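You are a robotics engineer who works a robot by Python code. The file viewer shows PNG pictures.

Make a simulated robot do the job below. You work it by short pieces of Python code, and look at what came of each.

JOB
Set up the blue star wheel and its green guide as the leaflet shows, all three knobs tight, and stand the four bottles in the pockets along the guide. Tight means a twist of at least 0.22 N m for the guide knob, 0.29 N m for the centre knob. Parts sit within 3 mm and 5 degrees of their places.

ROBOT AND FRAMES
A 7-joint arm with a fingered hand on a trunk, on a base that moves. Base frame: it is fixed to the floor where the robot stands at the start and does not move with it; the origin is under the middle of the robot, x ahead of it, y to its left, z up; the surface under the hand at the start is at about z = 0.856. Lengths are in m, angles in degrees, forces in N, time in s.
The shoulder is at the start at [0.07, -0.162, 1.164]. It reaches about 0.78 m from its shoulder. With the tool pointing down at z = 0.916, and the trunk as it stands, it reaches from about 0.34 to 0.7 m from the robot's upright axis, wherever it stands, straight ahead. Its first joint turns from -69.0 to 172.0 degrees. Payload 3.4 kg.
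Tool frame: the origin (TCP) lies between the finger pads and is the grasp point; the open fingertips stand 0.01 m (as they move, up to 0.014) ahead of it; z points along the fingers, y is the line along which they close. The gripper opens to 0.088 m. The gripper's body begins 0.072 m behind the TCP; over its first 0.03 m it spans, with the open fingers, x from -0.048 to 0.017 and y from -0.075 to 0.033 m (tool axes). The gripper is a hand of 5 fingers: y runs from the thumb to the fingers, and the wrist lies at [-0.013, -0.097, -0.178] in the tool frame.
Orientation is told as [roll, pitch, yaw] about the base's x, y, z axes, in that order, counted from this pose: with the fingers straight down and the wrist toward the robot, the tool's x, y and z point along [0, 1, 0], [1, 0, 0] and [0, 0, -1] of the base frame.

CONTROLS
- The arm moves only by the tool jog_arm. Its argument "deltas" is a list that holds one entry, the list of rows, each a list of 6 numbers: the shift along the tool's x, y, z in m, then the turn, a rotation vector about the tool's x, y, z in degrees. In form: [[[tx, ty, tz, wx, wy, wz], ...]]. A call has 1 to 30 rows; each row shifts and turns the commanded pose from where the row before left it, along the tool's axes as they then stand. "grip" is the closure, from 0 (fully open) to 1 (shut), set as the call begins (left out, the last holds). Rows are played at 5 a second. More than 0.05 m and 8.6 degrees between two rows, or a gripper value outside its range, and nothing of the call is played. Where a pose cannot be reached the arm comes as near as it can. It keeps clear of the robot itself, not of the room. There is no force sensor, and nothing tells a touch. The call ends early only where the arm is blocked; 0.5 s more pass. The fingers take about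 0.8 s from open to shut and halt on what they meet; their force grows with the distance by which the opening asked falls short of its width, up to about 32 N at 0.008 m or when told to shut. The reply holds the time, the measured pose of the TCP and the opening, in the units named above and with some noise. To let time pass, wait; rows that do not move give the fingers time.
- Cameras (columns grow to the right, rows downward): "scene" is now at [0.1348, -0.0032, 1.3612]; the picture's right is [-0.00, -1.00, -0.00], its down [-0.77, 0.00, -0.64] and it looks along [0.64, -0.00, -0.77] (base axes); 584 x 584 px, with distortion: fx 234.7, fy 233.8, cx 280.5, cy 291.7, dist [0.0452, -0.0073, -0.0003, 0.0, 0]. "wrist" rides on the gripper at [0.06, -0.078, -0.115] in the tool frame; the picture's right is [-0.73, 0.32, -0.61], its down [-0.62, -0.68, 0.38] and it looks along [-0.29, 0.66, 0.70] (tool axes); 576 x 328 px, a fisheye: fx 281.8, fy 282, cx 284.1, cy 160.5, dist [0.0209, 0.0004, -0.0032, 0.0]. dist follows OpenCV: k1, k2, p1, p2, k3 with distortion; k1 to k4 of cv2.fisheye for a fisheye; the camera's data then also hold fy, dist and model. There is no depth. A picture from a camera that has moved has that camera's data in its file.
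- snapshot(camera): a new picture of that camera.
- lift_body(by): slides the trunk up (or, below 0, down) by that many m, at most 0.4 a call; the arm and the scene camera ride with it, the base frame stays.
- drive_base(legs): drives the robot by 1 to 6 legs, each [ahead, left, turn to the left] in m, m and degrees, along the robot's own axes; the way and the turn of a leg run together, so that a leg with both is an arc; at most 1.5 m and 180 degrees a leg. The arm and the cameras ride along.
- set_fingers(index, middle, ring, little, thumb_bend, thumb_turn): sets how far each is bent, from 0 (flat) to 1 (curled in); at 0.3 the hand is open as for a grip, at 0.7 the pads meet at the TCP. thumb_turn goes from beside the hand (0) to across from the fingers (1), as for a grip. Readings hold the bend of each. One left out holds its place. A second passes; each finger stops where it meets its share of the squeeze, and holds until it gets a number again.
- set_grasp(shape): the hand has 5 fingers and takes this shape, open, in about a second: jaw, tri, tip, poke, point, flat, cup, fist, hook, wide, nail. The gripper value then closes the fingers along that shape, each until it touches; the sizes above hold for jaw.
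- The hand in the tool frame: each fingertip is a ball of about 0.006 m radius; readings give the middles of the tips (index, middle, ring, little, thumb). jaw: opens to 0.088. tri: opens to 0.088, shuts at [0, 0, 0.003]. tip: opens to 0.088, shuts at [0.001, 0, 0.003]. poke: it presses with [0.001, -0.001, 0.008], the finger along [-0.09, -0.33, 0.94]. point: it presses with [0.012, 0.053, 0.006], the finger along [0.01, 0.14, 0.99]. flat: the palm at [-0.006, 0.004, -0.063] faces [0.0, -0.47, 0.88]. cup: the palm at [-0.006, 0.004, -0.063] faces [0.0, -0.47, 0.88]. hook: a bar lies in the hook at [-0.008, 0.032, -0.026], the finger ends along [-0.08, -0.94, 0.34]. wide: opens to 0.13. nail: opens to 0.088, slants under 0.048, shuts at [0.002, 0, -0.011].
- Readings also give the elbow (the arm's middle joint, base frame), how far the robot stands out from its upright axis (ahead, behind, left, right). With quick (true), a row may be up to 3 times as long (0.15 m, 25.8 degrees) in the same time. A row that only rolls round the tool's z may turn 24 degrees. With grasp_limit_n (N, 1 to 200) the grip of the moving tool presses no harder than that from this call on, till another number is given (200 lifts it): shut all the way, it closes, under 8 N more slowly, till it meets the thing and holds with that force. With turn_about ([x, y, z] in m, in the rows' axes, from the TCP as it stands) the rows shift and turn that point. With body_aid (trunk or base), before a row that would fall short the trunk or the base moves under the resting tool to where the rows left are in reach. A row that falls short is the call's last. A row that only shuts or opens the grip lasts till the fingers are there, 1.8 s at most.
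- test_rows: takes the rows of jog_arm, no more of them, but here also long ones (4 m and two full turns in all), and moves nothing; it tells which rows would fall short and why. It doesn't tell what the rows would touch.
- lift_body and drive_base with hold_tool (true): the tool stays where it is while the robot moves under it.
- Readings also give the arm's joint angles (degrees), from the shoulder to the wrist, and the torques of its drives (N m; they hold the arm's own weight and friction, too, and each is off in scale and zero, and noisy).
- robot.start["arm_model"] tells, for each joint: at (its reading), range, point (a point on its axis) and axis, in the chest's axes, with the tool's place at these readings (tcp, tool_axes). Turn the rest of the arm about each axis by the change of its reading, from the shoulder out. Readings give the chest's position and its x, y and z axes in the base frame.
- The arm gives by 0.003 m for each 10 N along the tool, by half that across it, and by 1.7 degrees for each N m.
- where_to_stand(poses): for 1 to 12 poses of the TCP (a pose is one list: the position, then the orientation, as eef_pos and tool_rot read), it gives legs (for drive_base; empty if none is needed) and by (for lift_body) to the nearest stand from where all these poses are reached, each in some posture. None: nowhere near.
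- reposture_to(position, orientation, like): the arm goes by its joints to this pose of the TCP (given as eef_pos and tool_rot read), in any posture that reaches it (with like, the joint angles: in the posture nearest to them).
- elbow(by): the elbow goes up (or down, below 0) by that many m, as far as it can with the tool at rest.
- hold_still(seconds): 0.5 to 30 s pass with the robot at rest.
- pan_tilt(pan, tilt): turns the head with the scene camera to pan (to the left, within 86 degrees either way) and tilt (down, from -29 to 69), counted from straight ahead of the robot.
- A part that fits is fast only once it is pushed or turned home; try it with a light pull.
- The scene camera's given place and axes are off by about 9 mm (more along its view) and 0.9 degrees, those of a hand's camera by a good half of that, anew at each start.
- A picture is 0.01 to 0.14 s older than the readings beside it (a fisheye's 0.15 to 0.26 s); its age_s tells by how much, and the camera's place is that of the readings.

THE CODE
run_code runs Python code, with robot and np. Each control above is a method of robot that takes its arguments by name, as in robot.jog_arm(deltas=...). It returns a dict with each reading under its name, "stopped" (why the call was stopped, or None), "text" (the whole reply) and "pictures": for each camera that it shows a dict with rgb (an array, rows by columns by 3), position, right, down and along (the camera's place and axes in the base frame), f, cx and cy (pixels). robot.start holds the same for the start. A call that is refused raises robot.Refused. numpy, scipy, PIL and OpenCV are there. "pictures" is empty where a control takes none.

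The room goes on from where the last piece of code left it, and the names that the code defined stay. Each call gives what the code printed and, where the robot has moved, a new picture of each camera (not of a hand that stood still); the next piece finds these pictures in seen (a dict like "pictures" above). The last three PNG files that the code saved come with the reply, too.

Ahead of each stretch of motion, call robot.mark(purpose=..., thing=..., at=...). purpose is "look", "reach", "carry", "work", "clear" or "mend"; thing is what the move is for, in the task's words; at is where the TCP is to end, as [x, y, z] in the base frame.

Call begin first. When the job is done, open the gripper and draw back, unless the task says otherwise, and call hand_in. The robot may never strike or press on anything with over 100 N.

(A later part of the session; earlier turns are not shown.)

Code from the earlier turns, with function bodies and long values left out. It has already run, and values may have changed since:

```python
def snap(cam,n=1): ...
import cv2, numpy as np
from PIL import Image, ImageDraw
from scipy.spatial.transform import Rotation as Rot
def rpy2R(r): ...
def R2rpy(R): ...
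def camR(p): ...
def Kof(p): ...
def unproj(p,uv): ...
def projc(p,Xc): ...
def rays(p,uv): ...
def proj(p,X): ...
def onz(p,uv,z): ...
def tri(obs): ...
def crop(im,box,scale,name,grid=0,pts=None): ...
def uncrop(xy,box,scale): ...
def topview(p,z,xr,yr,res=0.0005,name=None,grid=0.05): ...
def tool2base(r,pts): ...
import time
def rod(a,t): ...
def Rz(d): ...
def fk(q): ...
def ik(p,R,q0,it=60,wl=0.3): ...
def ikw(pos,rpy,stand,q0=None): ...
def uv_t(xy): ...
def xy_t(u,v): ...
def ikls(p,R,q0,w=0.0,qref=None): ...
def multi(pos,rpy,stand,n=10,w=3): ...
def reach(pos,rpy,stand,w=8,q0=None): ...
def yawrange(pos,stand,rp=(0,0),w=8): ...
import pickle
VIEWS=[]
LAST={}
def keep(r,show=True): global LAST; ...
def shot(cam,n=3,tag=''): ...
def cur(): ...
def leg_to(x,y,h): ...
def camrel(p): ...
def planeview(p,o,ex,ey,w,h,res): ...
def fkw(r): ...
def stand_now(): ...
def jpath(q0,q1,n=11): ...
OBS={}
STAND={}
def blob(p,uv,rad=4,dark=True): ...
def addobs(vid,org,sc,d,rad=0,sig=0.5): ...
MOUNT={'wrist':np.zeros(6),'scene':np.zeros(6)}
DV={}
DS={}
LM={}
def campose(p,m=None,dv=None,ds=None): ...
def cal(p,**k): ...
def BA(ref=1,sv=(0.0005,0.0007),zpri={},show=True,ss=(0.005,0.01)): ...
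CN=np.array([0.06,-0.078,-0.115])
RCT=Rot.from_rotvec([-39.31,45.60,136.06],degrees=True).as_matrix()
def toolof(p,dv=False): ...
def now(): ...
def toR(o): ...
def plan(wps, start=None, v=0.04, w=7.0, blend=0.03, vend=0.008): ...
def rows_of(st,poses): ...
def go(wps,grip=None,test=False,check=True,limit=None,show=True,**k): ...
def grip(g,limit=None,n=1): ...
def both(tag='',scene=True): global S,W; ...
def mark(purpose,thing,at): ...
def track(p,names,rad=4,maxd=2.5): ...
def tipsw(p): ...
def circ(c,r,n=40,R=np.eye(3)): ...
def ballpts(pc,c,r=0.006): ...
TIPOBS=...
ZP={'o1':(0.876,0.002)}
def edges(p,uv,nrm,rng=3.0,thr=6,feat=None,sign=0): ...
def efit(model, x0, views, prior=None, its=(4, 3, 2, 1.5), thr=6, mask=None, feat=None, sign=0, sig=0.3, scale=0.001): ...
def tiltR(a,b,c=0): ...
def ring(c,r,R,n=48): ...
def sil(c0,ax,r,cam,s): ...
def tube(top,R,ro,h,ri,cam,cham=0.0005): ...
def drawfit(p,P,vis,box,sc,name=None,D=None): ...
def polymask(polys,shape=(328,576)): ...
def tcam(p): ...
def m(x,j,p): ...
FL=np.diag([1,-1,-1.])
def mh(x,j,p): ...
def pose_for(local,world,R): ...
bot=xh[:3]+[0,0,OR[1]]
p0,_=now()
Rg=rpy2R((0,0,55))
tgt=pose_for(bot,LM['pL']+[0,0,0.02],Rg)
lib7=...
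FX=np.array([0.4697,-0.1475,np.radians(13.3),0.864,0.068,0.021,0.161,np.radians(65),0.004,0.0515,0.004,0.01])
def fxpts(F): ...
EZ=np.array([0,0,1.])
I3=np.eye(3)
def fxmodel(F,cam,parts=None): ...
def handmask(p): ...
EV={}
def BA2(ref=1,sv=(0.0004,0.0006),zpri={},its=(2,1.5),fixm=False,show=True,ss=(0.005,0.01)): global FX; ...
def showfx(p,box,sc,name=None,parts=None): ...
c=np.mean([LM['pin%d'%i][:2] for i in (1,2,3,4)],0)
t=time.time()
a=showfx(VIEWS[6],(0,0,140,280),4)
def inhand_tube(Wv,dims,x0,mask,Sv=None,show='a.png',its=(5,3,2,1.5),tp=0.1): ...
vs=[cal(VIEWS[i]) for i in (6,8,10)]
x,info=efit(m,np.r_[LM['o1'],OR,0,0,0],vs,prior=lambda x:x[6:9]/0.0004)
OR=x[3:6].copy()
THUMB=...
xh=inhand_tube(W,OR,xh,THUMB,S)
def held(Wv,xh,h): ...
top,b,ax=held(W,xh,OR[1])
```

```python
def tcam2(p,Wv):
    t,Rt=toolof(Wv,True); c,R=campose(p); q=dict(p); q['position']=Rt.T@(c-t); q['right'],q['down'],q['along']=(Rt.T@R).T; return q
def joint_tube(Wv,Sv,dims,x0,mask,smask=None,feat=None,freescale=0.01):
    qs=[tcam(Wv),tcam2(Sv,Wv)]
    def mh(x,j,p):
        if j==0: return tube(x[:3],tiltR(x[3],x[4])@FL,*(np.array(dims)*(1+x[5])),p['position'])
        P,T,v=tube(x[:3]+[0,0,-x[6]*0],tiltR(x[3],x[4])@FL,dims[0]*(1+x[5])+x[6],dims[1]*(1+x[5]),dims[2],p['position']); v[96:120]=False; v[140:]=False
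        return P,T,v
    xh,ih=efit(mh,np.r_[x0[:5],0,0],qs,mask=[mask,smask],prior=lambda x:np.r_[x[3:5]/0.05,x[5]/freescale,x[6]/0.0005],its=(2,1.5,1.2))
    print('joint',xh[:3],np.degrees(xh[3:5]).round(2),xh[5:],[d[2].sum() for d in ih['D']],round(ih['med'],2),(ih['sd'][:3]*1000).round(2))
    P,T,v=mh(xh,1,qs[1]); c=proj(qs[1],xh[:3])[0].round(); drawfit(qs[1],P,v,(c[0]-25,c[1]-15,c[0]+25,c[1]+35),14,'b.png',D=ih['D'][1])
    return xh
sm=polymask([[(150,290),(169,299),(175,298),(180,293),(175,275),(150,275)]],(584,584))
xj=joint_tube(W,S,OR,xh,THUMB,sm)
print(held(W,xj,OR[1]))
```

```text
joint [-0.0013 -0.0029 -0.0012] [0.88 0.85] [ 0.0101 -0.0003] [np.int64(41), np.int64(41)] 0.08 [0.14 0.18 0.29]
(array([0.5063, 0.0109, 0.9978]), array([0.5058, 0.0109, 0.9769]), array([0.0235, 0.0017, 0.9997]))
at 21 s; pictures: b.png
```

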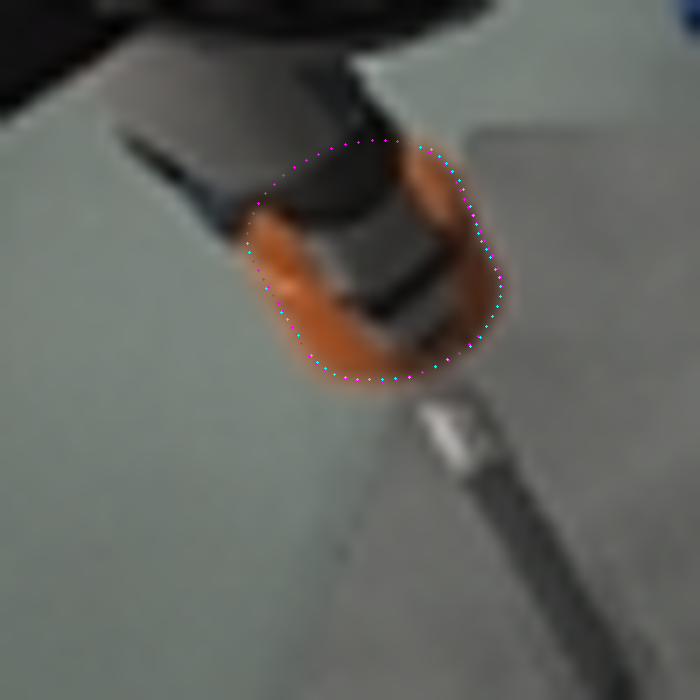

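```python
xh=np.r_[0.3*xh[:3]+0.7*xj[:3],xj[3:5]]; OR=OR*1.007
def align_target(Wv,xh,h,xy,zb,gain=1.0):
    # tool pose (in the frame of now()) that stands the tube upright with its bottom at xy, zb
    t,Rt=toolof(Wv,True); t0,Rt0=toolof(Wv,False); top,b,ax=held(Wv,xh,h)
    Q=Rot.from_rotvec(gain*np.cross(ax,EZ)).as_matrix(); tn=np.r_[xy,zb]+Q@(t-b)
    return tn+(t0-t),Q@Rt0
tg,Rg=align_target(W,xh,OR[1],fxpts(FX)['pL'],0.951)
mark('carry','orange spacer',tg)
go([(tg+[0,0,0.014],Rg),(tg,Rg)],v=0.008,vend=0.004,blend=0.004); both('ins_pL')
x2=inhand_tube(W,OR,xh,THUMB,S); print(held(W,x2,OR[1]),fxpts(FX)['pL'])
```

```text
t 23.3 at [0.5048 0.0132 0.9712] [-1.28 -1.04 54.86] err mm [-0.7 -1.6  0.7] deg [-0.12 -0.45  0.03] w 0.0167 
   q [93.6, 0.7, -96.9, 106.1, 54.8, -69.0, 72.7] el [0.5541, -0.3133, 1.1838] tq [10.32, 0.38, 3.07, 0.89, 0.01, 0.09, 0.05]
views W 17 S 18
in hand [-0.0013 -0.0028 -0.0012] [0.61 3.41] 39 0.09 0.97 [0.22 0.24 0.43]
(array([0.5042, 0.0101, 0.9724]), array([0.5037, 0.0107, 0.9513]), array([ 0.0261, -0.0277,  0.9993])) [0.5049 0.0113]
at 23 s; pictures: scene, wrist, a.png
```

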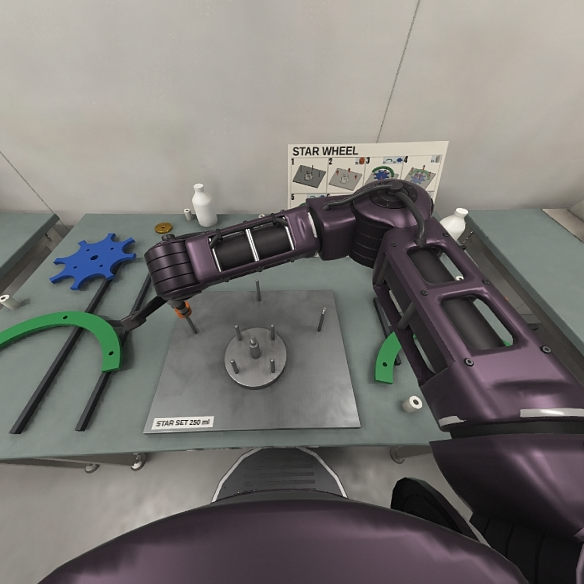

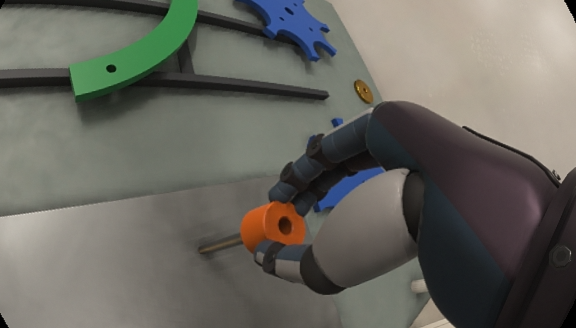

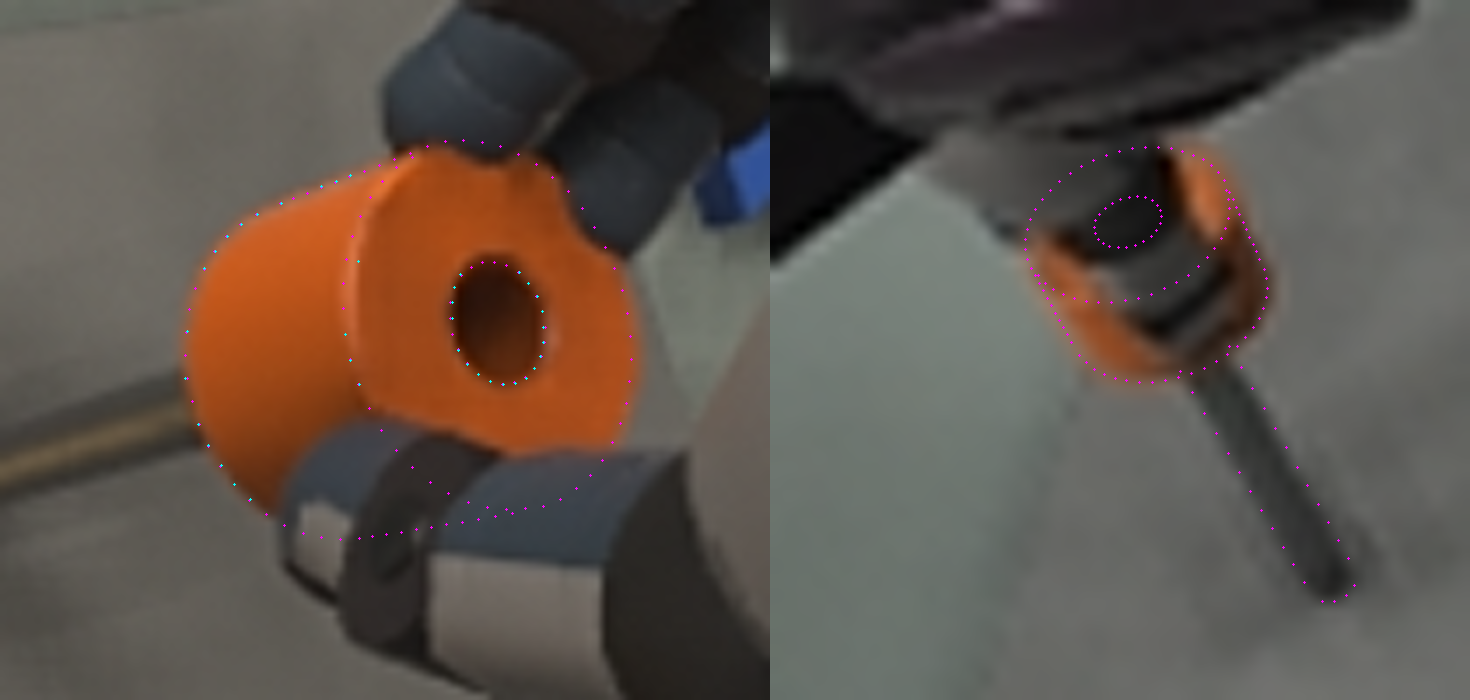

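```python
p,R=now(); tg=p+[0.0009,0.0009,-0.072]
mark('carry','orange spacer',tg)
go([(p+[0.0009,0.0009,-0.01],R),(tg,R)],v=0.015,blend=0.004); both('down_pL')
x2=inhand_tube(W,OR,x2,THUMB,S); print(held(W,x2,OR[1]),fxpts(FX)['pL'])
```

```text
t 25.1 at [0.5052 0.0142 0.8991] [-1.26 -0.89 54.72] err mm [-0.5  0.1 -0.1] deg [-0.12  0.1  -0.14] w 0.0167 
   q [86.2, -0.4, -103.5, 103.1, 45.2, -65.1, 75.3] el [0.5497, -0.3086, 1.1336] tq [10.79, -0.36, 3.36, 0.63, -0.57, 0.29, 0.07]
views W 19 S 20
in hand [-0.0012 -0.0032 -0.0019] [0.56 1.27] 34 0.06 1.0 [0.18 0.21 0.36]
(array([0.5043, 0.0108, 0.9009]), array([0.5044, 0.011 , 0.8798]), array([-0.0032, -0.0048,  1.    ])) [0.5049 0.0113]
at 25 s; pictures: scene, wrist, a.png
```

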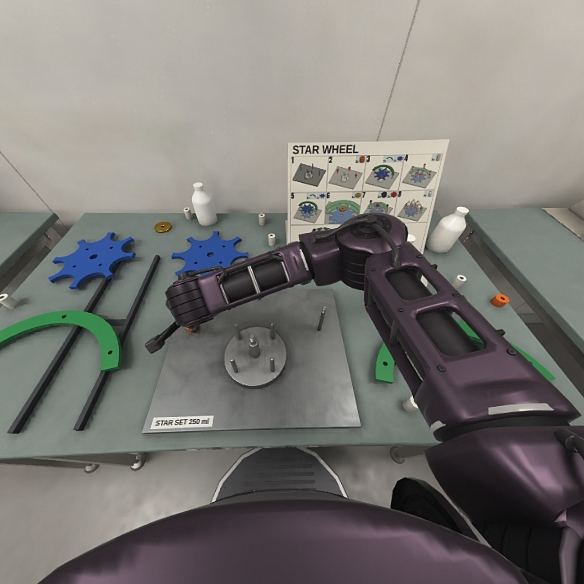

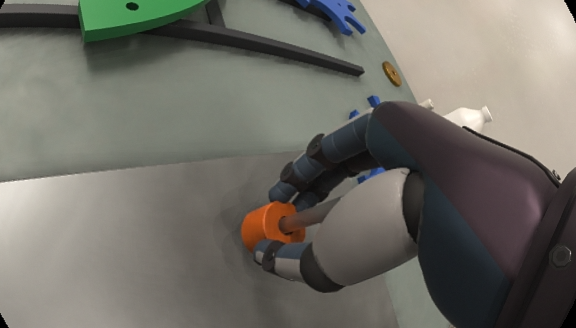

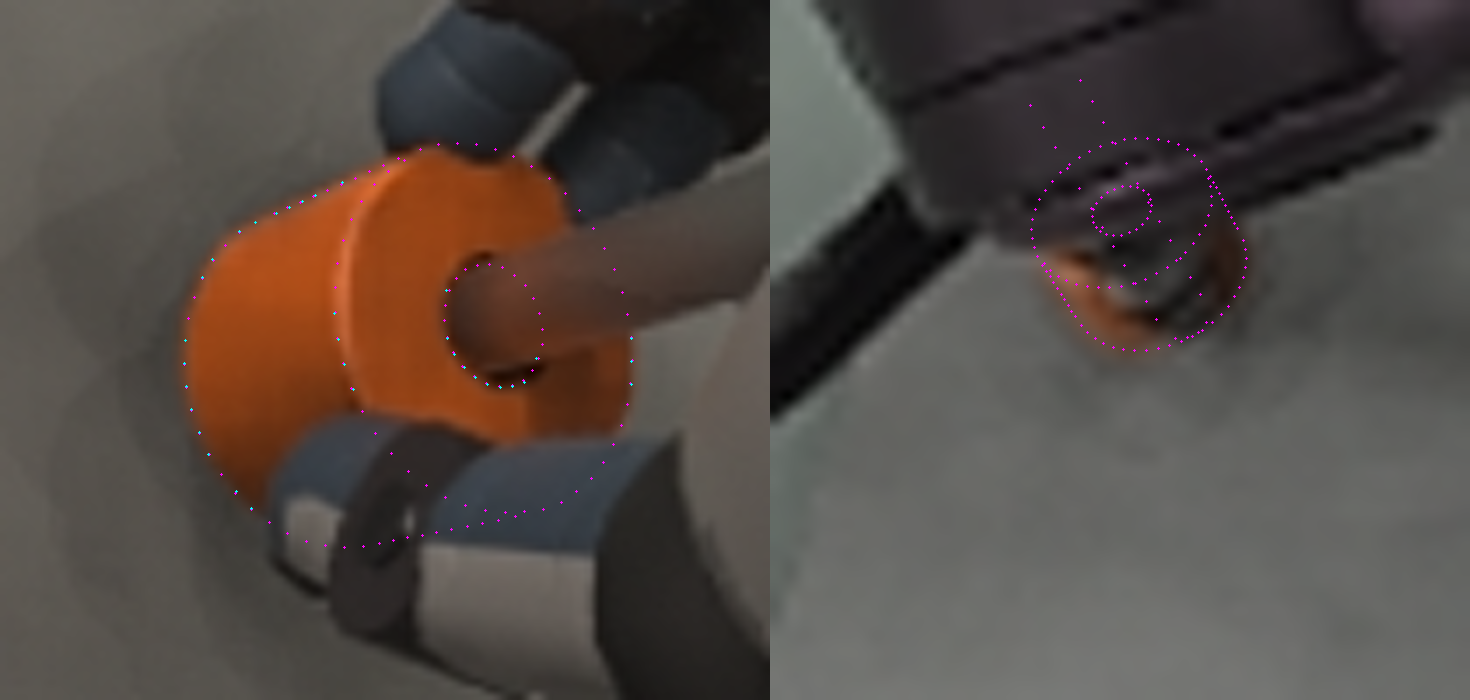

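```python
p,R=now()
mark('clear','orange spacer',p+[0,0,0.09])
grip(0.35)
both('rel_pL',False)
tg=np.r_[LM['o2'][:2],0.925]; print(tg)
wps=[(p+[0,0,0.10],R),([0.60,-0.2,1.06],(0,0,35)),([0.66,-0.5,1.07],(0,0,5)),(tg+[-0.01,0.02,0.09],(0,0,-15)),(tg,(0,0,-15))]
go(wps,test=True,v=0.048)
crop(W['rgb'],(200,150,380,290),5,'a.png')
```

```text
grip 0.35 w 0.0576 tips [[0.0074, 0.0333, 0.003], [-0.0067, 0.0348, 0.0029], [-0.0209, -0.0052, -0.0476], [-0.0313, -0.0073, -0.0526], [0.0004, -0.036, 0.003]] bend [0.44, 0.44, 0.95, 0.97, 0.44, 0.99] None
views W 21 S 20
[ 0.7537 -0.7118  0.925 ]
23 rows: every row is in reach
at 27 s; pictures: scene, wrist, a.png
```

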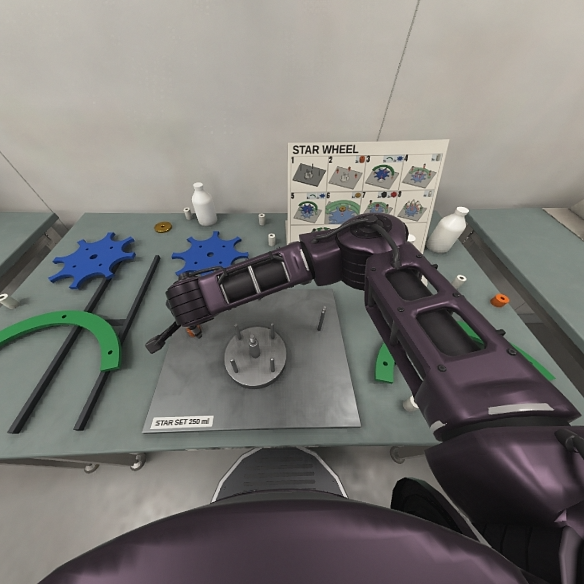

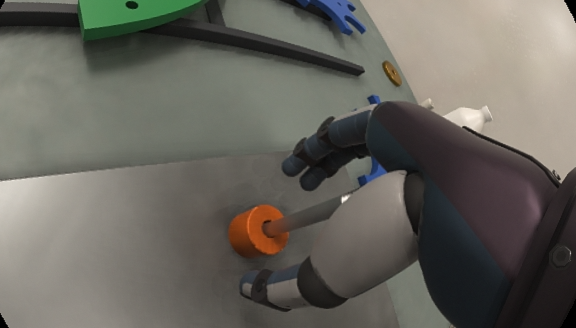

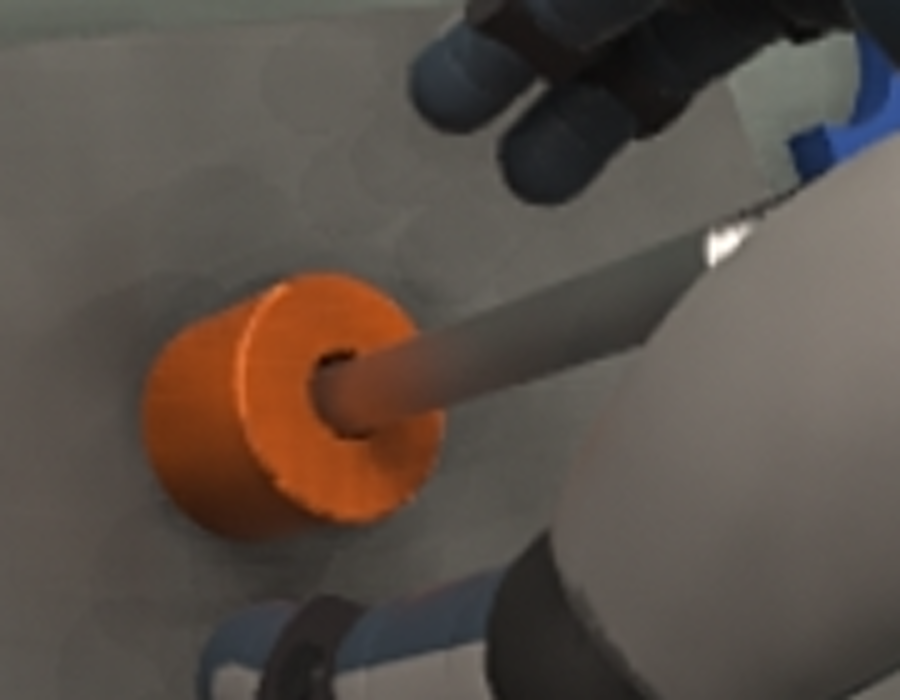

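```python
def fit_tube(views,x0,dims,masks=None,show='a.png',its=(5,3,2,1.5),zs=0.0006,free=False):
    vs=[cal(v) for v in views]; x0=np.array(x0,float)
    def m(x,j,p): return tube(x[:3],I3,*(x[3:6] if free else dims),p['position'])
    x,info=efit(m,np.r_[x0,dims] if free else x0,vs,prior=lambda x:np.array([(x[2]-x0[2])/zs]),its=its,mask=masks)
    print('tube',x,info['n'],round(info['med'],2),round(info['inl'],2),(info['sd']*1000).round(2))
    if show:
        ims=[]
        for j,p in enumerate(vs):
            P,Tn,vis=m(x,j,p); c=proj(p,x[:3])[0].round(); im=drawfit(p,P,vis,(c[0]-60,c[1]-45,c[0]+40,c[1]+45),6,D=info['D'][j])
            o=np.zeros((540,600,3),np.uint8); o[:im.shape[0],:im.shape[1]]=im; ims.append(o)
        Image.fromarray(np.hstack(ims)).save(show)
    return x
x=fit_tube([W],np.r_[fxpts(FX)['pL'],FX[3]+OR[1]],OR,zs=0.003,show=None); print(fxpts(FX)['pL'],FX[3]+OR[1])
EV[21]=['pL']
mark('reach','orange spacer',tg)
go(wps,v=0.048); both('hover_o2')
crop(W['rgb'],(0,0,400,328),3,'a.png',grid=20,pts=proj(cal(W),np.array(list(LM.values()))))
```

```text
tube [0.5046 0.0129 0.887 ] 73 0.12 0.93 [0.16 0.06 0.25]
[0.5049 0.0113] 0.8856989703292089
t 32.3 at [ 0.7574 -0.7112  0.9217] [  0.23   0.07 -14.56] err mm [ 3.7  0.6 -3.3] deg [0.24 0.   0.44] w 0.0576 
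   q [92.3, 80.3, -107.0, 70.8, 79.5, -41.7, 26.4] el [0.4037, -0.6836, 1.1629] tq [7.15, -1.18, 3.09, -0.06, -0.23, 0.51, 0.15]
views W 22 S 23
at 32 s; pictures: scene, wrist, a.png
```

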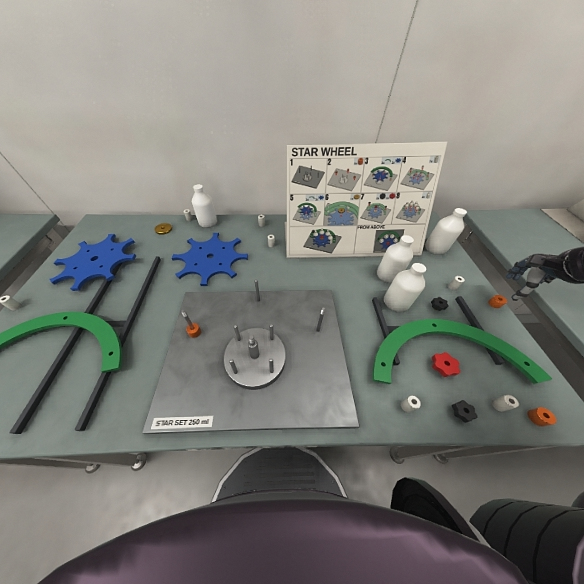

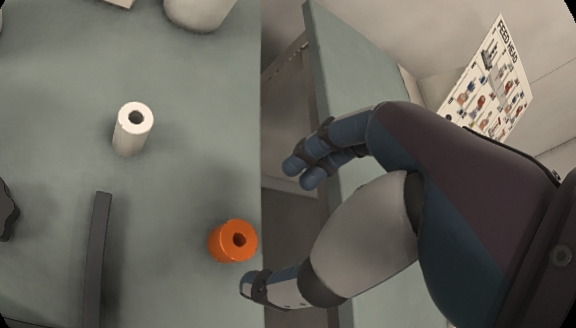

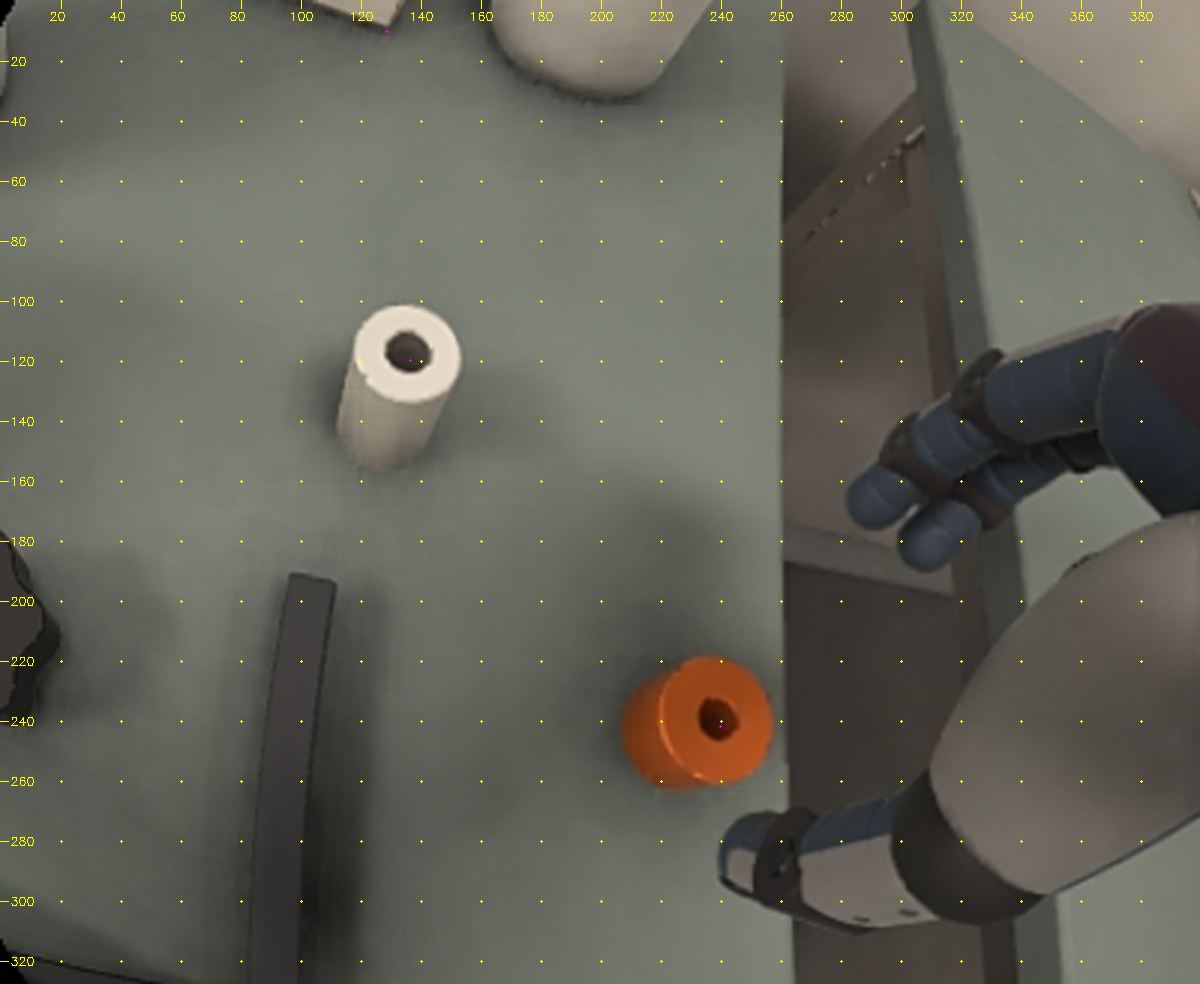

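```python
track(W,['o2','w3'],maxd=4); addobs(22,(0,0),3,dict(lfBR=(388,30)),sig=0.8)
track(S,['o2','w3','o3','w1','w2','k2','red','gRL','gRM','gRR','wh1NL','wh1FR','gLM','gLR'])
EV[23]=['pM','pR','pin1','pin2','pin3','pin4','hub','disc']
BA2(zpri=ZP)
print({k:LM[k] for k in ('o1','o2','o3','w1','w2','w3')})
xo=fit_tube([W],LM['o2'],OR,zs=0.001)
xw=fit_tube([W,VIEWS[4]],LM['w3'],[0.01,0.034,0.0045],free=True,show='b.png')
```

```text
o2 [239.6 241.6] [-1.4 -2.2]
w3 [136.4 119.5] [-0.9 -2.4]
o2 [500.1 298.8] [-0.2 -0. ]
w3 [459.3 278.6] [-0.  -0.2]
o3 [546.1 415.2] [-0.3 -0.1]
w1 [413.7 401.4] [ 0.1 -0.1]
w2 [511.3 400.5] [-0.   0.2]
k2 [466.1 410.1] [-0. -0.]
red [446.8 362.9] [-0.1 -0.1]
gRL [383.  363.9] [-0.3 -0.1]
gRM [434.  324.7] [-0.1 -0. ]
gRR [526.5 363.1] [0.  0.2]
wh1NL [195.4 263.8] [-0.1 -0. ]
wh1FR [223.2 247.4] [-0.1  0.1]
gLM [ 64.8 317.6] [-0. -0.]
gLR [110.5 353. ] [-0.1  0.1]
wrist [ 0.59 -2.99  6.24 -0.24 -0.42 -0.1 ] +- [0.51 0.53 1.11 0.07 0.05 0.06]
scene [ 4.71  4.75 -4.2  -0.73  0.8   0.85] +- [0.55 0.85 0.96 0.07 0.05 0.06]
stands {0: array([-0.42, -1.21,  0.  ])}
0 wrist (44, 0.46) (268, 0.21) [-0.12 -0.25 -0.06 -0.01  0.02  0.02]
1 scene (82, 0.22) (251, 0.22) [ 0.12  0.24  0.08  0.01 -0.   -0.01]
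4 wrist (32, 0.18) (53, 0.13) [ 0.37  0.38  0.11  0.01 -0.02  0.02]
5 scene (86, 0.23) (277, 0.17) [-0.   -0.05  0.03  0.   -0.    0.  ]
6 wrist (30, 0.36) (121, 0.18) [ 0.01  0.23 -0.03  0.02 -0.02 -0.  ]
8 wrist (10, 0.4) (16, 0.27) [ 0.05 -0.03  0.53  0.    0.    0.  ]
9 scene (28, 0.14) (277, 0.17) [ 0.01 -0.06 -0.01 -0.01 -0.   -0.01]
13 wrist (10, 0.32) (23, 0.31) [-0.27  0.2  -0.39 -0.01  0.01 -0.02]
14 scene (14, 0.07) (271, 0.19) [-0.08 -0.09  0.    0.    0.    0.  ]
15 wrist (8, 0.19) (19, 0.12) [ 0.14 -0.33 -0.08 -0.01 -0.   -0.01]
16 scene None (269, 0.19) [-0.02  0.02 -0.06 -0.    0.    0.  ]
21 wrist None None [0. 0. 0. 0. 0. 0.]
22 wrist (6, 0.08) None [-0.21 -0.16 -0.01 -0.    0.   -0.  ]
23 scene (28, 0.19) (244, 0.16) [ 0.02 -0.1  -0.04 -0.   -0.    0.  ]
FX [ 0.4724 -0.1468  0.2296  0.8638  0.0655  0.0214  0.1618  1.1337  0.0039  0.0519  0.0039  0.01  ] [13.1536 64.9546] [0.79 0.48 1.12 1.17 0.1  0.35 0.21 0.66 0.04 0.09 0.04 0.08]
{'o1': array([ 0.7647, -0.2779,  0.8736]), 'o2': array([ 0.7551, -0.7115,  0.8738]), 'o3': array([ 0.4809, -0.6971,  0.8721]), 'w1': array([ 0.4468, -0.4641,  0.8858]), 'w2': array([ 0.489 , -0.6374,  0.8844]), 'w3': array([ 0.7952, -0.6219,  0.8864])}
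tube [ 0.7555 -0.7119  0.8736] 79 0.21 1.0 [0.12 0.17 0.37]
tube [ 0.7948 -0.622   0.8872  0.011   0.0336  0.0045] 169 0.16 0.98 [0.16 0.04 0.25 0.04 0.26 0.05]
at 32 s; pictures: a.png, b.png
```

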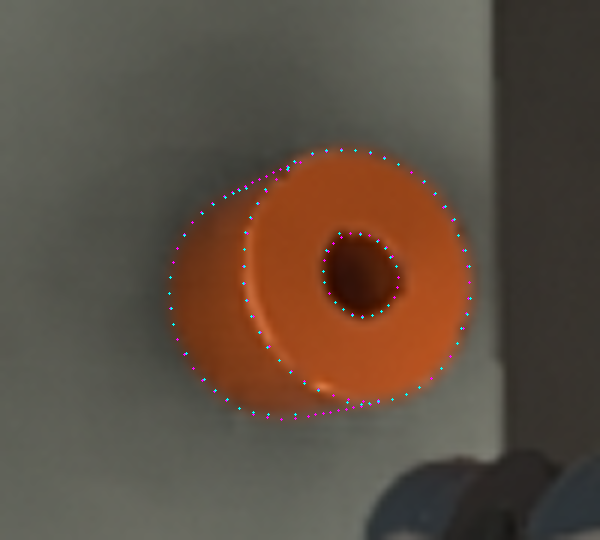

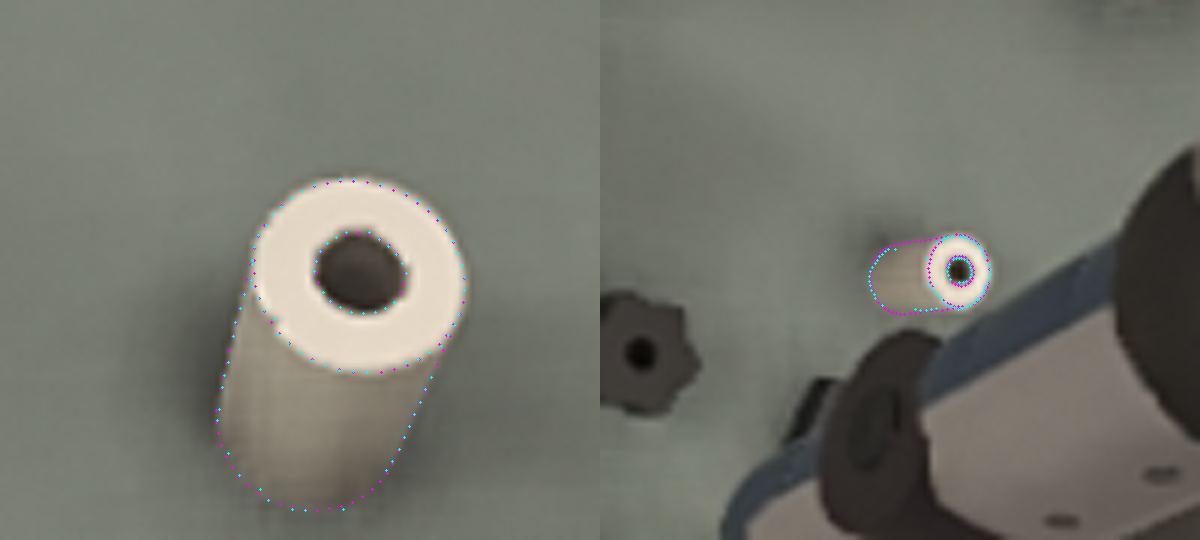

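```python
WH=np.array([0.011,0.034,0.0045])
ZTOP={'pL':0.0925,'pR':0.0925,'pM':0.080}
def corr(Wv): return toolof(Wv,False)[0]-toolof(Wv,True)[0]
def pick_tube(xy,z,thing,loc=(-0.001,-0.003),force=7,yaw=None):
    p,R=now(); Rg=rpy2R((0,0,R2rpy(R)[2] if yaw is None else yaw))
    tg=np.r_[xy,z]-Rg@np.r_[loc,0]+corr(W)
    mark('reach',thing,tg)
    go([(np.r_[tg[:2],min(p[2]-0.005,z+0.035)],Rg),(tg,Rg)],v=0.025,blend=0.01); both('at',False)
    grip(1.0,force); both('gripped',False)
pick_tube(xo[:2],0.870,'orange spacer')
t,Rt=toolof(VIEWS[-2],True); x0=np.r_[Rt.T@(xo-t),0,0]; print('before',x0)
xh=inhand_tube(W,OR,x0,THUMB)
```

```text
t 33.5 at [ 0.756  -0.7115  0.8681] [  0.     0.18 -14.71] err mm [-2.9 -0.  -2. ] deg [ 0.05  0.17 -0.15] w 0.0576 
   q [83.9, 76.9, -108.9, 66.5, 80.6, -32.2, 28.6] el [0.4178, -0.6738, 1.1486] tq [7.28, 1.25, 2.75, -0.48, -0.25, 0.61, 0.15]
views W 24 S 23
grip 1.0 w 0.0166 tips [[0.0068, 0.012, 0.0034], [-0.0082, 0.0152, 0.004], [-0.021, -0.0049, -0.0483], [-0.0299, -0.0059, -0.0557], [0.0007, -0.0177, 0.003]] bend [0.64, 0.61, 0.97, 0.99, 0.6, 1.0] None
views W 25 S 23
before [-0.0005 -0.0004 -0.0055  0.      0.    ]
in hand [-0.0025 -0.0023 -0.0047] [ 1.64 -0.43] 49 0.12 0.98 [0.17 0.2  0.34]
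at 36 s; pictures: scene, wrist, a.png
```

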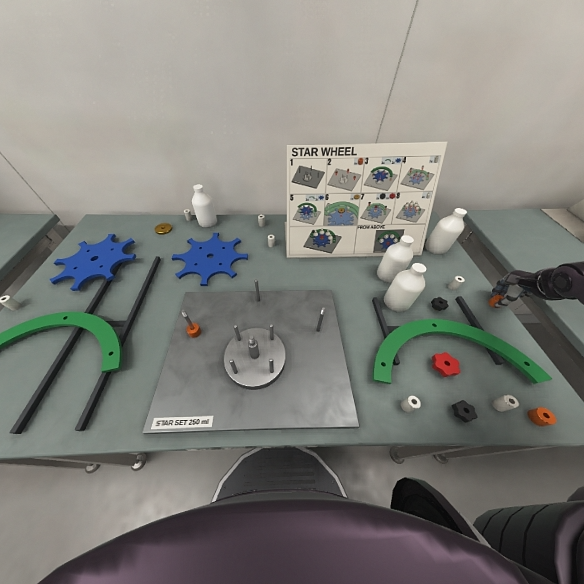

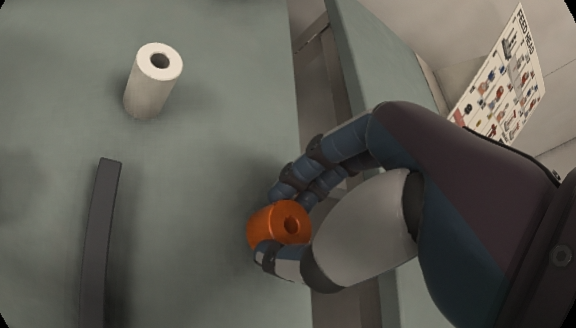

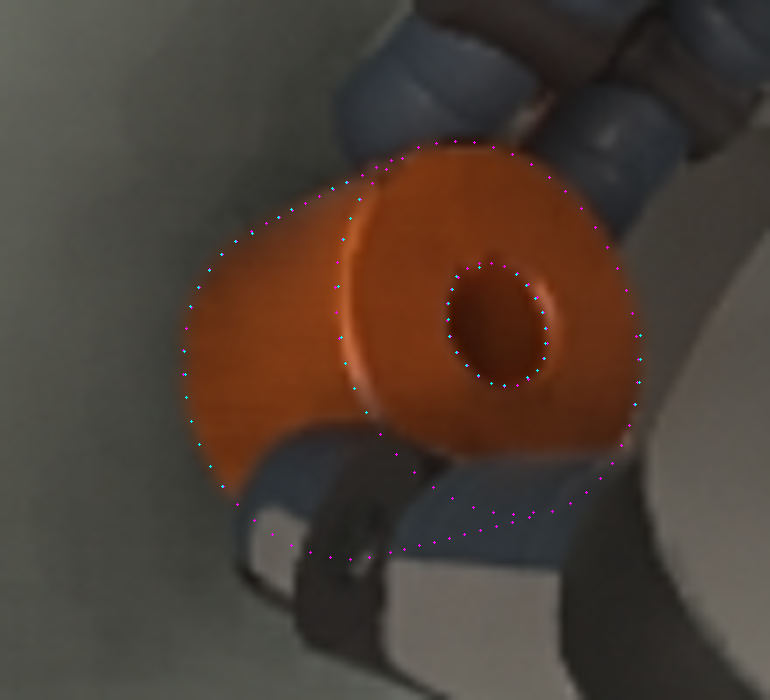

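```python
FK_='fingertips at the last pose, as now bent (base frame)'
def cmdpose(n=4):
    ft=np.array(LAST['fingertips']); A=[];Bv=[]; rg=np.random.default_rng(1)
    for d in ([0,0,0],[0.002,0,0],[0,0,-0.3],[0.3,0,0],[0,-0.3,0])[:n+1]:
        d=np.array(d)+rg.uniform(-0.001,0.001,3)
        r=robot.test_rows(deltas=[[[*map(float,d),0,0,0]]]); A.append(ft+d); Bv.append(r[FK_])
    A=np.vstack(A); Bv=np.vstack(Bv); a=A.mean(0); b=Bv.mean(0)
    R=Rot.align_vectors(Bv-b,A-a)[0].as_matrix(); t=b-R@a
    return t,R,np.abs(A@R.T+t-Bv).max()
t0=time.time(); t,R,e=cmdpose(); print(t,R2rpy(R),e,time.time()-t0)
p,Rm=now(); print('cam',p,R2rpy(Rm)); print('read',LAST['eef_pos'],LAST['tool_rot'],'fk',fkw(LAST))
for v in VIEWS:
    if v['cam']=='wrist':
        p,Rm=toolof(v); print(v['id'],v['tag'],((np.array(v['r']['eef_pos'])-p)*1000).round(1),(np.array(v['r']['tool_rot'])-R2rpy(Rm)).round(2),((fkw(v['r'])[0]-p)*1000).round(1),v['r']['chest position'])
```

```text
[ 0.7571 -0.7105  0.8693] [ -0.0752   0.211  -14.7231] 0.0011948998007081935 0.9313783645629883
cam [ 0.7573 -0.7115  0.8696] [ -0.0617  -0.001  -14.641 ]
read [0.7569, -0.7109, 0.8691] [-0.1, 0.1, -14.6] fk (array([ 0.7557, -0.7095,  0.8701]), array([ -0.1601,   0.0056, -14.5949]))
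0 start [-0.9  3.5  1. ] [0.05 0.   0.04] [-0.3  5.2  0.8] [0.0007, -0.0028, 1.1639]
2 A [-0.9 -0.5  0.9] [-0.14  0.03  0.02] [-1.1  2.5 -0. ] [0.1546, -0.2729, 1.1623]
4 A2 [0.9 1.8 0.8] [-0.07  0.01  0.06] [-0.7  3.3  0.7] [0.1523, -0.2712, 1.1628]
6 pre_o1 [-0.7  2.9 -0.3] [ 0.12 -0.05 -0.1 ] [-1.5  3.4 -0.2] [0.1527, -0.2706, 1.1636]
8 hover_o1 [-0.6  0.5  0.4] [-0.05  0.08 -0.12] [-0.9  1.8  1.6] [0.153, -0.2704, 1.1631]
10 at_o1 [1.  0.6 0.2] [ 0.02 -0.05  0.08] [-1.1  1.9  0.2] [0.153, -0.2704, 1.1631]
11 grip_o1 [0.8 0.5 0.3] [ 0.03 -0.05  0.1 ] [-1.2  2.1  0.2] [0.153, -0.2704, 1.1631]
13 hover_pL [-0.1  0.9  0.1] [ 0.01  0.22 -0.  ] [-0.5  3.1  0. ] [0.1525, -0.2686, 1.1649]
15 hover_pL2 [0.  0.9 0.1] [-0.    0.23 -0.02] [-0.3  3.4  0.1] [0.1524, -0.2685, 1.1649]
17 ins_pL [-0.2  1.1 -0.1] [-0.02  0.04  0.04] [-0.6  3.  -1.3] [0.1527, -0.2681, 1.1649]
19 down_pL [-0.4  1.7  0.1] [-0.04 -0.11 -0.02] [-0.3  3.5 -0.3] [0.1522, -0.268, 1.1616]
21 rel_pL [-1.3  0.6  0.5] [ 0.13 -0.05  0.1 ] [-0.8  2.2 -0. ] [0.1521, -0.268, 1.1616]
22 hover_o2 [-2.3  0.7 -0.4] [-0.03  0.23 -0.04] [-2.5  1.9  1.4] [0.1512, -0.2716, 1.1661]
24 at [0.6 1.7 1.3] [-0.1  -0.08  0.11] [-0.2  1.2  1.4] [0.1513, -0.2717, 1.1661]
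25 gripped [-0.4  0.6 -0.5] [-0.04  0.1   0.04] [-1.5  2.   0.5] [0.1511, -0.2715, 1.1661]
at 36 s; pictures: scene, wrist
```

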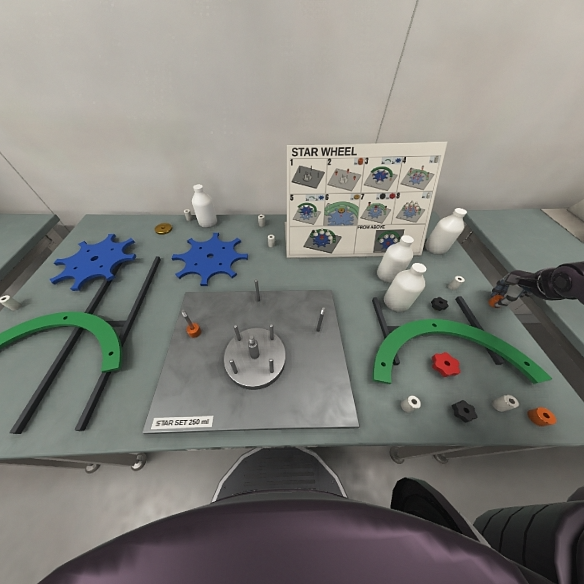

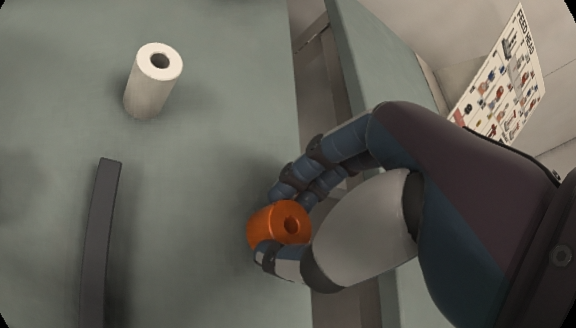

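```python
def posed(v,kind):
    if kind=='cam': t,R=toolof(v)
    elif kind=='eef': t,R=np.array(v['r']['eef_pos']),rpy2R(v['r']['tool_rot'])
    else: t,o=fkw(v['r']); R=rpy2R(o)
    Rc=R@RCT; m=MOUNT['wrist']; q=dict(v); q['position']=t+R@CN+Rc@m[:3]; q['right'],q['down'],q['along']=(Rc@Rot.from_rotvec(m[3:]).as_matrix()).T; return q
def flow(a,b,pts):
    ga=cv2.cvtColor(a['rgb'],cv2.COLOR_RGB2GRAY); gb=cv2.cvtColor(b['rgb'],cv2.COLOR_RGB2GRAY)
    p1,st,er=cv2.calcOpticalFlowPyrLK(ga,gb,np.float32(pts).reshape(-1,1,2),None,winSize=(17,17),maxLevel=2)
    return p1[:,0]-pts
for (i,j),pts,zs in [((24,25),[(160,60),(110,160)],[0.887,0.865]),((19,21),[(132,8),(391,73),(86,38)],[0.879,0.86,0.879]),((13,15),[(108,89),(360,95),(283,19)],[0.879,0.86,0.872]),((10,11),[(263,51),(187,298)],[0.857,0.863]),((2,4),[(123,130),(56,301),(268,269)],[0.874,0.878,0.887])]:
    a,b=VIEWS[i],VIEWS[j]; pts=np.array(pts,float); print(i,j,'flow',flow(a,b,pts).round(2).ravel())
    for kind in ('cam','eef','fk'):
        qa,qb=posed(a,kind),posed(b,kind); X=np.array([onz(qa,u,z) for u,z in zip(pts,zs)]); print('    ',kind,(proj(qb,X)-pts).round(2).ravel())
```

```text
24 25 flow [ 1.35 -0.8  -1.37 -1.08]
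     cam [-1.81  3.81 -1.38  3.65]
     eef [-2.18 -1.21 -2.49 -0.83]
     fk [1.43 1.85 1.81 1.38]
19 21 flow [-0.42 -1.42 -0.18 -0.8  -0.71 -1.47]
     cam [-0.62 -0.37  0.29  0.26 -0.98 -0.28]
     eef [ 1.13 -0.14  0.82  0.3   1.28 -0.44]
     fk [-0.53 -0.71 -0.36 -0.87 -0.46 -0.72]
13 15 flow [-0.41 -0.32 -0.3  -0.19 -0.49 -0.12]
     cam [0.05 0.02 0.01 0.07 0.01 0.08]
     eef [-0.1  -0.02 -0.03 -0.01 -0.04 -0.02]
     fk [-0.38  0.21 -0.36  0.3  -0.31  0.27]
10 11 flow [-0.11  0.51  0.16 -0.57]
     cam [-0.19 -0.18 -0.35 -0.21]
     eef [-0.15 -0.11 -0.24 -0.44]
     fk [0.04 0.04 0.08 0.04]
2 4 flow [-0.65  0.07 -1.25 -0.11 -1.26  0.59]
     cam [ 0.08 -1.23 -0.06 -1.68 -0.29 -1.41]
     eef [0.22 0.53 0.37 0.61 0.25 0.41]
     fk [ 0.25 -0.26  0.63 -0.75  0.02 -0.88]
at 36 s; pictures: none, as the robot has not moved
```

```python
lib8=r'''
def fuse(p):
    if 'raw' not in p: p['raw']={k:p[k].copy() for k in ('position','right','down','along')}
    r=p['r']; Rc=camR(p['raw']); R1=Rc@RCT.T; t1=p['raw']['position']-R1@CN
    R2=rpy2R(r['tool_rot']); t2=np.array(r['eef_pos'])-[-0.0003,0.0012,0.0003]
    t3,o=fkw(r); R3=rpy2R(o); t3=t3-[-0.0009,0.0027,0.0004]
    R=Rot.from_matrix([R1,R2,R3]).mean([.4,.4,.2]).as_matrix(); t=.4*t1+.4*t2+.2*t3
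    p['position']=t+R@CN; p['right'],p['down'],p['along']=(R@RCT).T
    return p
def shot(cam,n=3,tag=''):
    ims=[]
    for i in range(n):
        p=robot.snapshot(camera=cam)['pictures'][cam]; ims.append(p['rgb'].astype(np.float32))
    p=dict(p); p['rgb']=np.clip(np.mean(ims,0)+.5,0,255).astype(np.uint8); p['r']=dict(LAST); p['cam']=cam; p['tag']=tag; p['id']=len(VIEWS)
    if cam=='wrist': fuse(p)
    VIEWS.append(p); pickle.dump(p,open('view%03d.pkl'%p['id'],'wb'))
    return p
def now():
    p=dict(robot.snapshot(camera='wrist')['pictures']['wrist']); p['r']=LAST; p['id']=-1; p['cam']='wrist'
    return toolof(fuse(p))
'''
open('lib8.py','w').write(lib8); exec(lib8)
for v in VIEWS:
    if v['cam']=='wrist': fuse(v)
track(VIEWS[21],['gLR']); track(VIEWS[19],['gLR']); track(VIEWS[17],['gLR','wh2b','wh2c']); track(VIEWS[24],['w3']); track(VIEWS[25],['w3'])
EV.pop(21)
SV=(0.0006,0.001)
BA2(zpri=ZP,sv=SV)
print({k:LM[k] for k in ('o1','o2','o3','w1','w2','w3')})
xh=inhand_tube(W,OR,xh,THUMB,show=None)
def hover_pose(xh,h,xy,zb,yaw):
    Rt=rpy2R((0,0,yaw)); ax=(Rt@tiltR(xh[3],xh[4])@FL)[:,2]; Rg=Rot.from_rotvec(np.cross(ax,EZ)).as_matrix()@Rt
    bl=xh[:3]-(tiltR(xh[3],xh[4])@FL)[:,2]*h
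    return np.r_[xy,zb]-Rg@bl,Rg
tg,Rg=hover_pose(xh,OR[1],fxpts(FX)['pM'],FX[3]+ZTOP['pM']+0.015,35)
p0,R=now(); mark('carry','orange spacer',tg)
go([(p0+[0,0,0.07],R),([0.69,-0.60,1.05],(0,0,-5)),([0.64,-0.36,1.06],(0,0,22)),(tg+[0,0,0.05],Rg),(tg,Rg)],v=0.045); both('hover_pM')
xh=inhand_tube(W,OR,xh,THUMB,S); showfx(W,(0,0,400,328),3,'b.png')
```

```text
gLR [111.3  68.3] [-0.5 -0.1]
wh2b [281.9  18.3] [-0.5  0. ]
wh2c [311.   28.9] [-0.5  0. ]
w3 [159.8  56.1] [-1.7  5.1]
w3 [158.5  57.5] [1. 3.]
wrist [ 0.38 -3.39  5.25 -0.33 -0.4  -0.13] +- [0.53 0.56 1.29 0.09 0.06 0.07]
scene [ 3.73  4.39 -4.58 -0.81  0.89  0.83] +- [0.65 0.95 1.12 0.08 0.06 0.07]
stands {0: array([ 0.2 , -1.73, -0.  ])}
0 wrist (44, 0.43) (264, 0.21) [ 0.08 -0.44 -0.3  -0.01  0.04  0.02]
1 scene (82, 0.22) (253, 0.22) [-0.08  0.42  0.1   0.    0.   -0.  ]
4 wrist (32, 0.11) (53, 0.11) [-0.1   0.46  0.03  0.02 -0.    0.03]
5 scene (86, 0.2) (266, 0.14) [ 0.07 -0.07  0.03  0.01  0.   -0.  ]
6 wrist (30, 0.31) (122, 0.18) [-0.01 -0.22 -0.05  0.   -0.03  0.01]
8 wrist (10, 0.41) (18, 0.25) [-0.26  0.39  0.52  0.01  0.03  0.03]
9 scene (28, 0.12) (275, 0.18) [ 0.03 -0.05 -0.01 -0.01 -0.   -0.01]
13 wrist (10, 0.24) (22, 0.27) [-0.32  0.4  -0.35  0.01  0.01 -0.04]
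14 scene (14, 0.07) (271, 0.19) [-0.03 -0.11 -0.03  0.01  0.    0.  ]
15 wrist (8, 0.16) (21, 0.1) [ 0.   -0.21  0.01  0.   -0.01 -0.02]
16 scene None (273, 0.18) [ 0.02 -0.01 -0.04 -0.   -0.    0.01]
17 wrist (6, 0.08) None [ 0.44 -0.13 -0.02 -0.01 -0.01 -0.02]
22 wrist (6, 0.09) None [ 0.1  -0.26  0.28 -0.01 -0.01 -0.01]
23 scene (28, 0.18) (246, 0.16) [ 0.06 -0.16 -0.05  0.   -0.   -0.  ]
FX [ 0.4716 -0.1469  0.2291  0.8645  0.0654  0.0216  0.1616  1.1336  0.0039  0.0518  0.0039  0.01  ] [13.1237 64.9499] [0.95 0.55 1.32 1.32 0.12 0.37 0.26 0.68 0.04 0.1  0.04 0.08]
{'o1': array([ 0.7634, -0.2781,  0.8743]), 'o2': array([ 0.7536, -0.7112,  0.8751]), 'o3': array([ 0.4797, -0.6965,  0.8737]), 'w1': array([ 0.4457, -0.4637,  0.8872]), 'w2': array([ 0.4878, -0.6368,  0.8859]), 'w3': array([ 0.7938, -0.6218,  0.8873])}
in hand [-0.002  -0.0029 -0.0054] [ 1.67 -0.35] 49 0.12 1.0 [0.17 0.21 0.34]
t 40.3 at [ 0.6326 -0.1059  0.9766] [ 0.7  -1.71 34.89] err mm [2.3 0.9 1.3] deg [ 0.31  0.17 -0.09] w 0.0175 
   q [97.1, 23.2, -101.3, 108.9, 55.7, -65.0, 75.4] el [0.5638, -0.4325, 1.1975] tq [12.14, 0.45, 3.46, 0.13, -0.54, 0.26, 0.13]
views W 26 S 27
in hand [-0.0024 -0.0035 -0.0065] [0.47 1.95] 49 0.08 0.92 [0.16 0.2  0.32]
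at 40 s; pictures: scene, wrist, a.png, b.png
```

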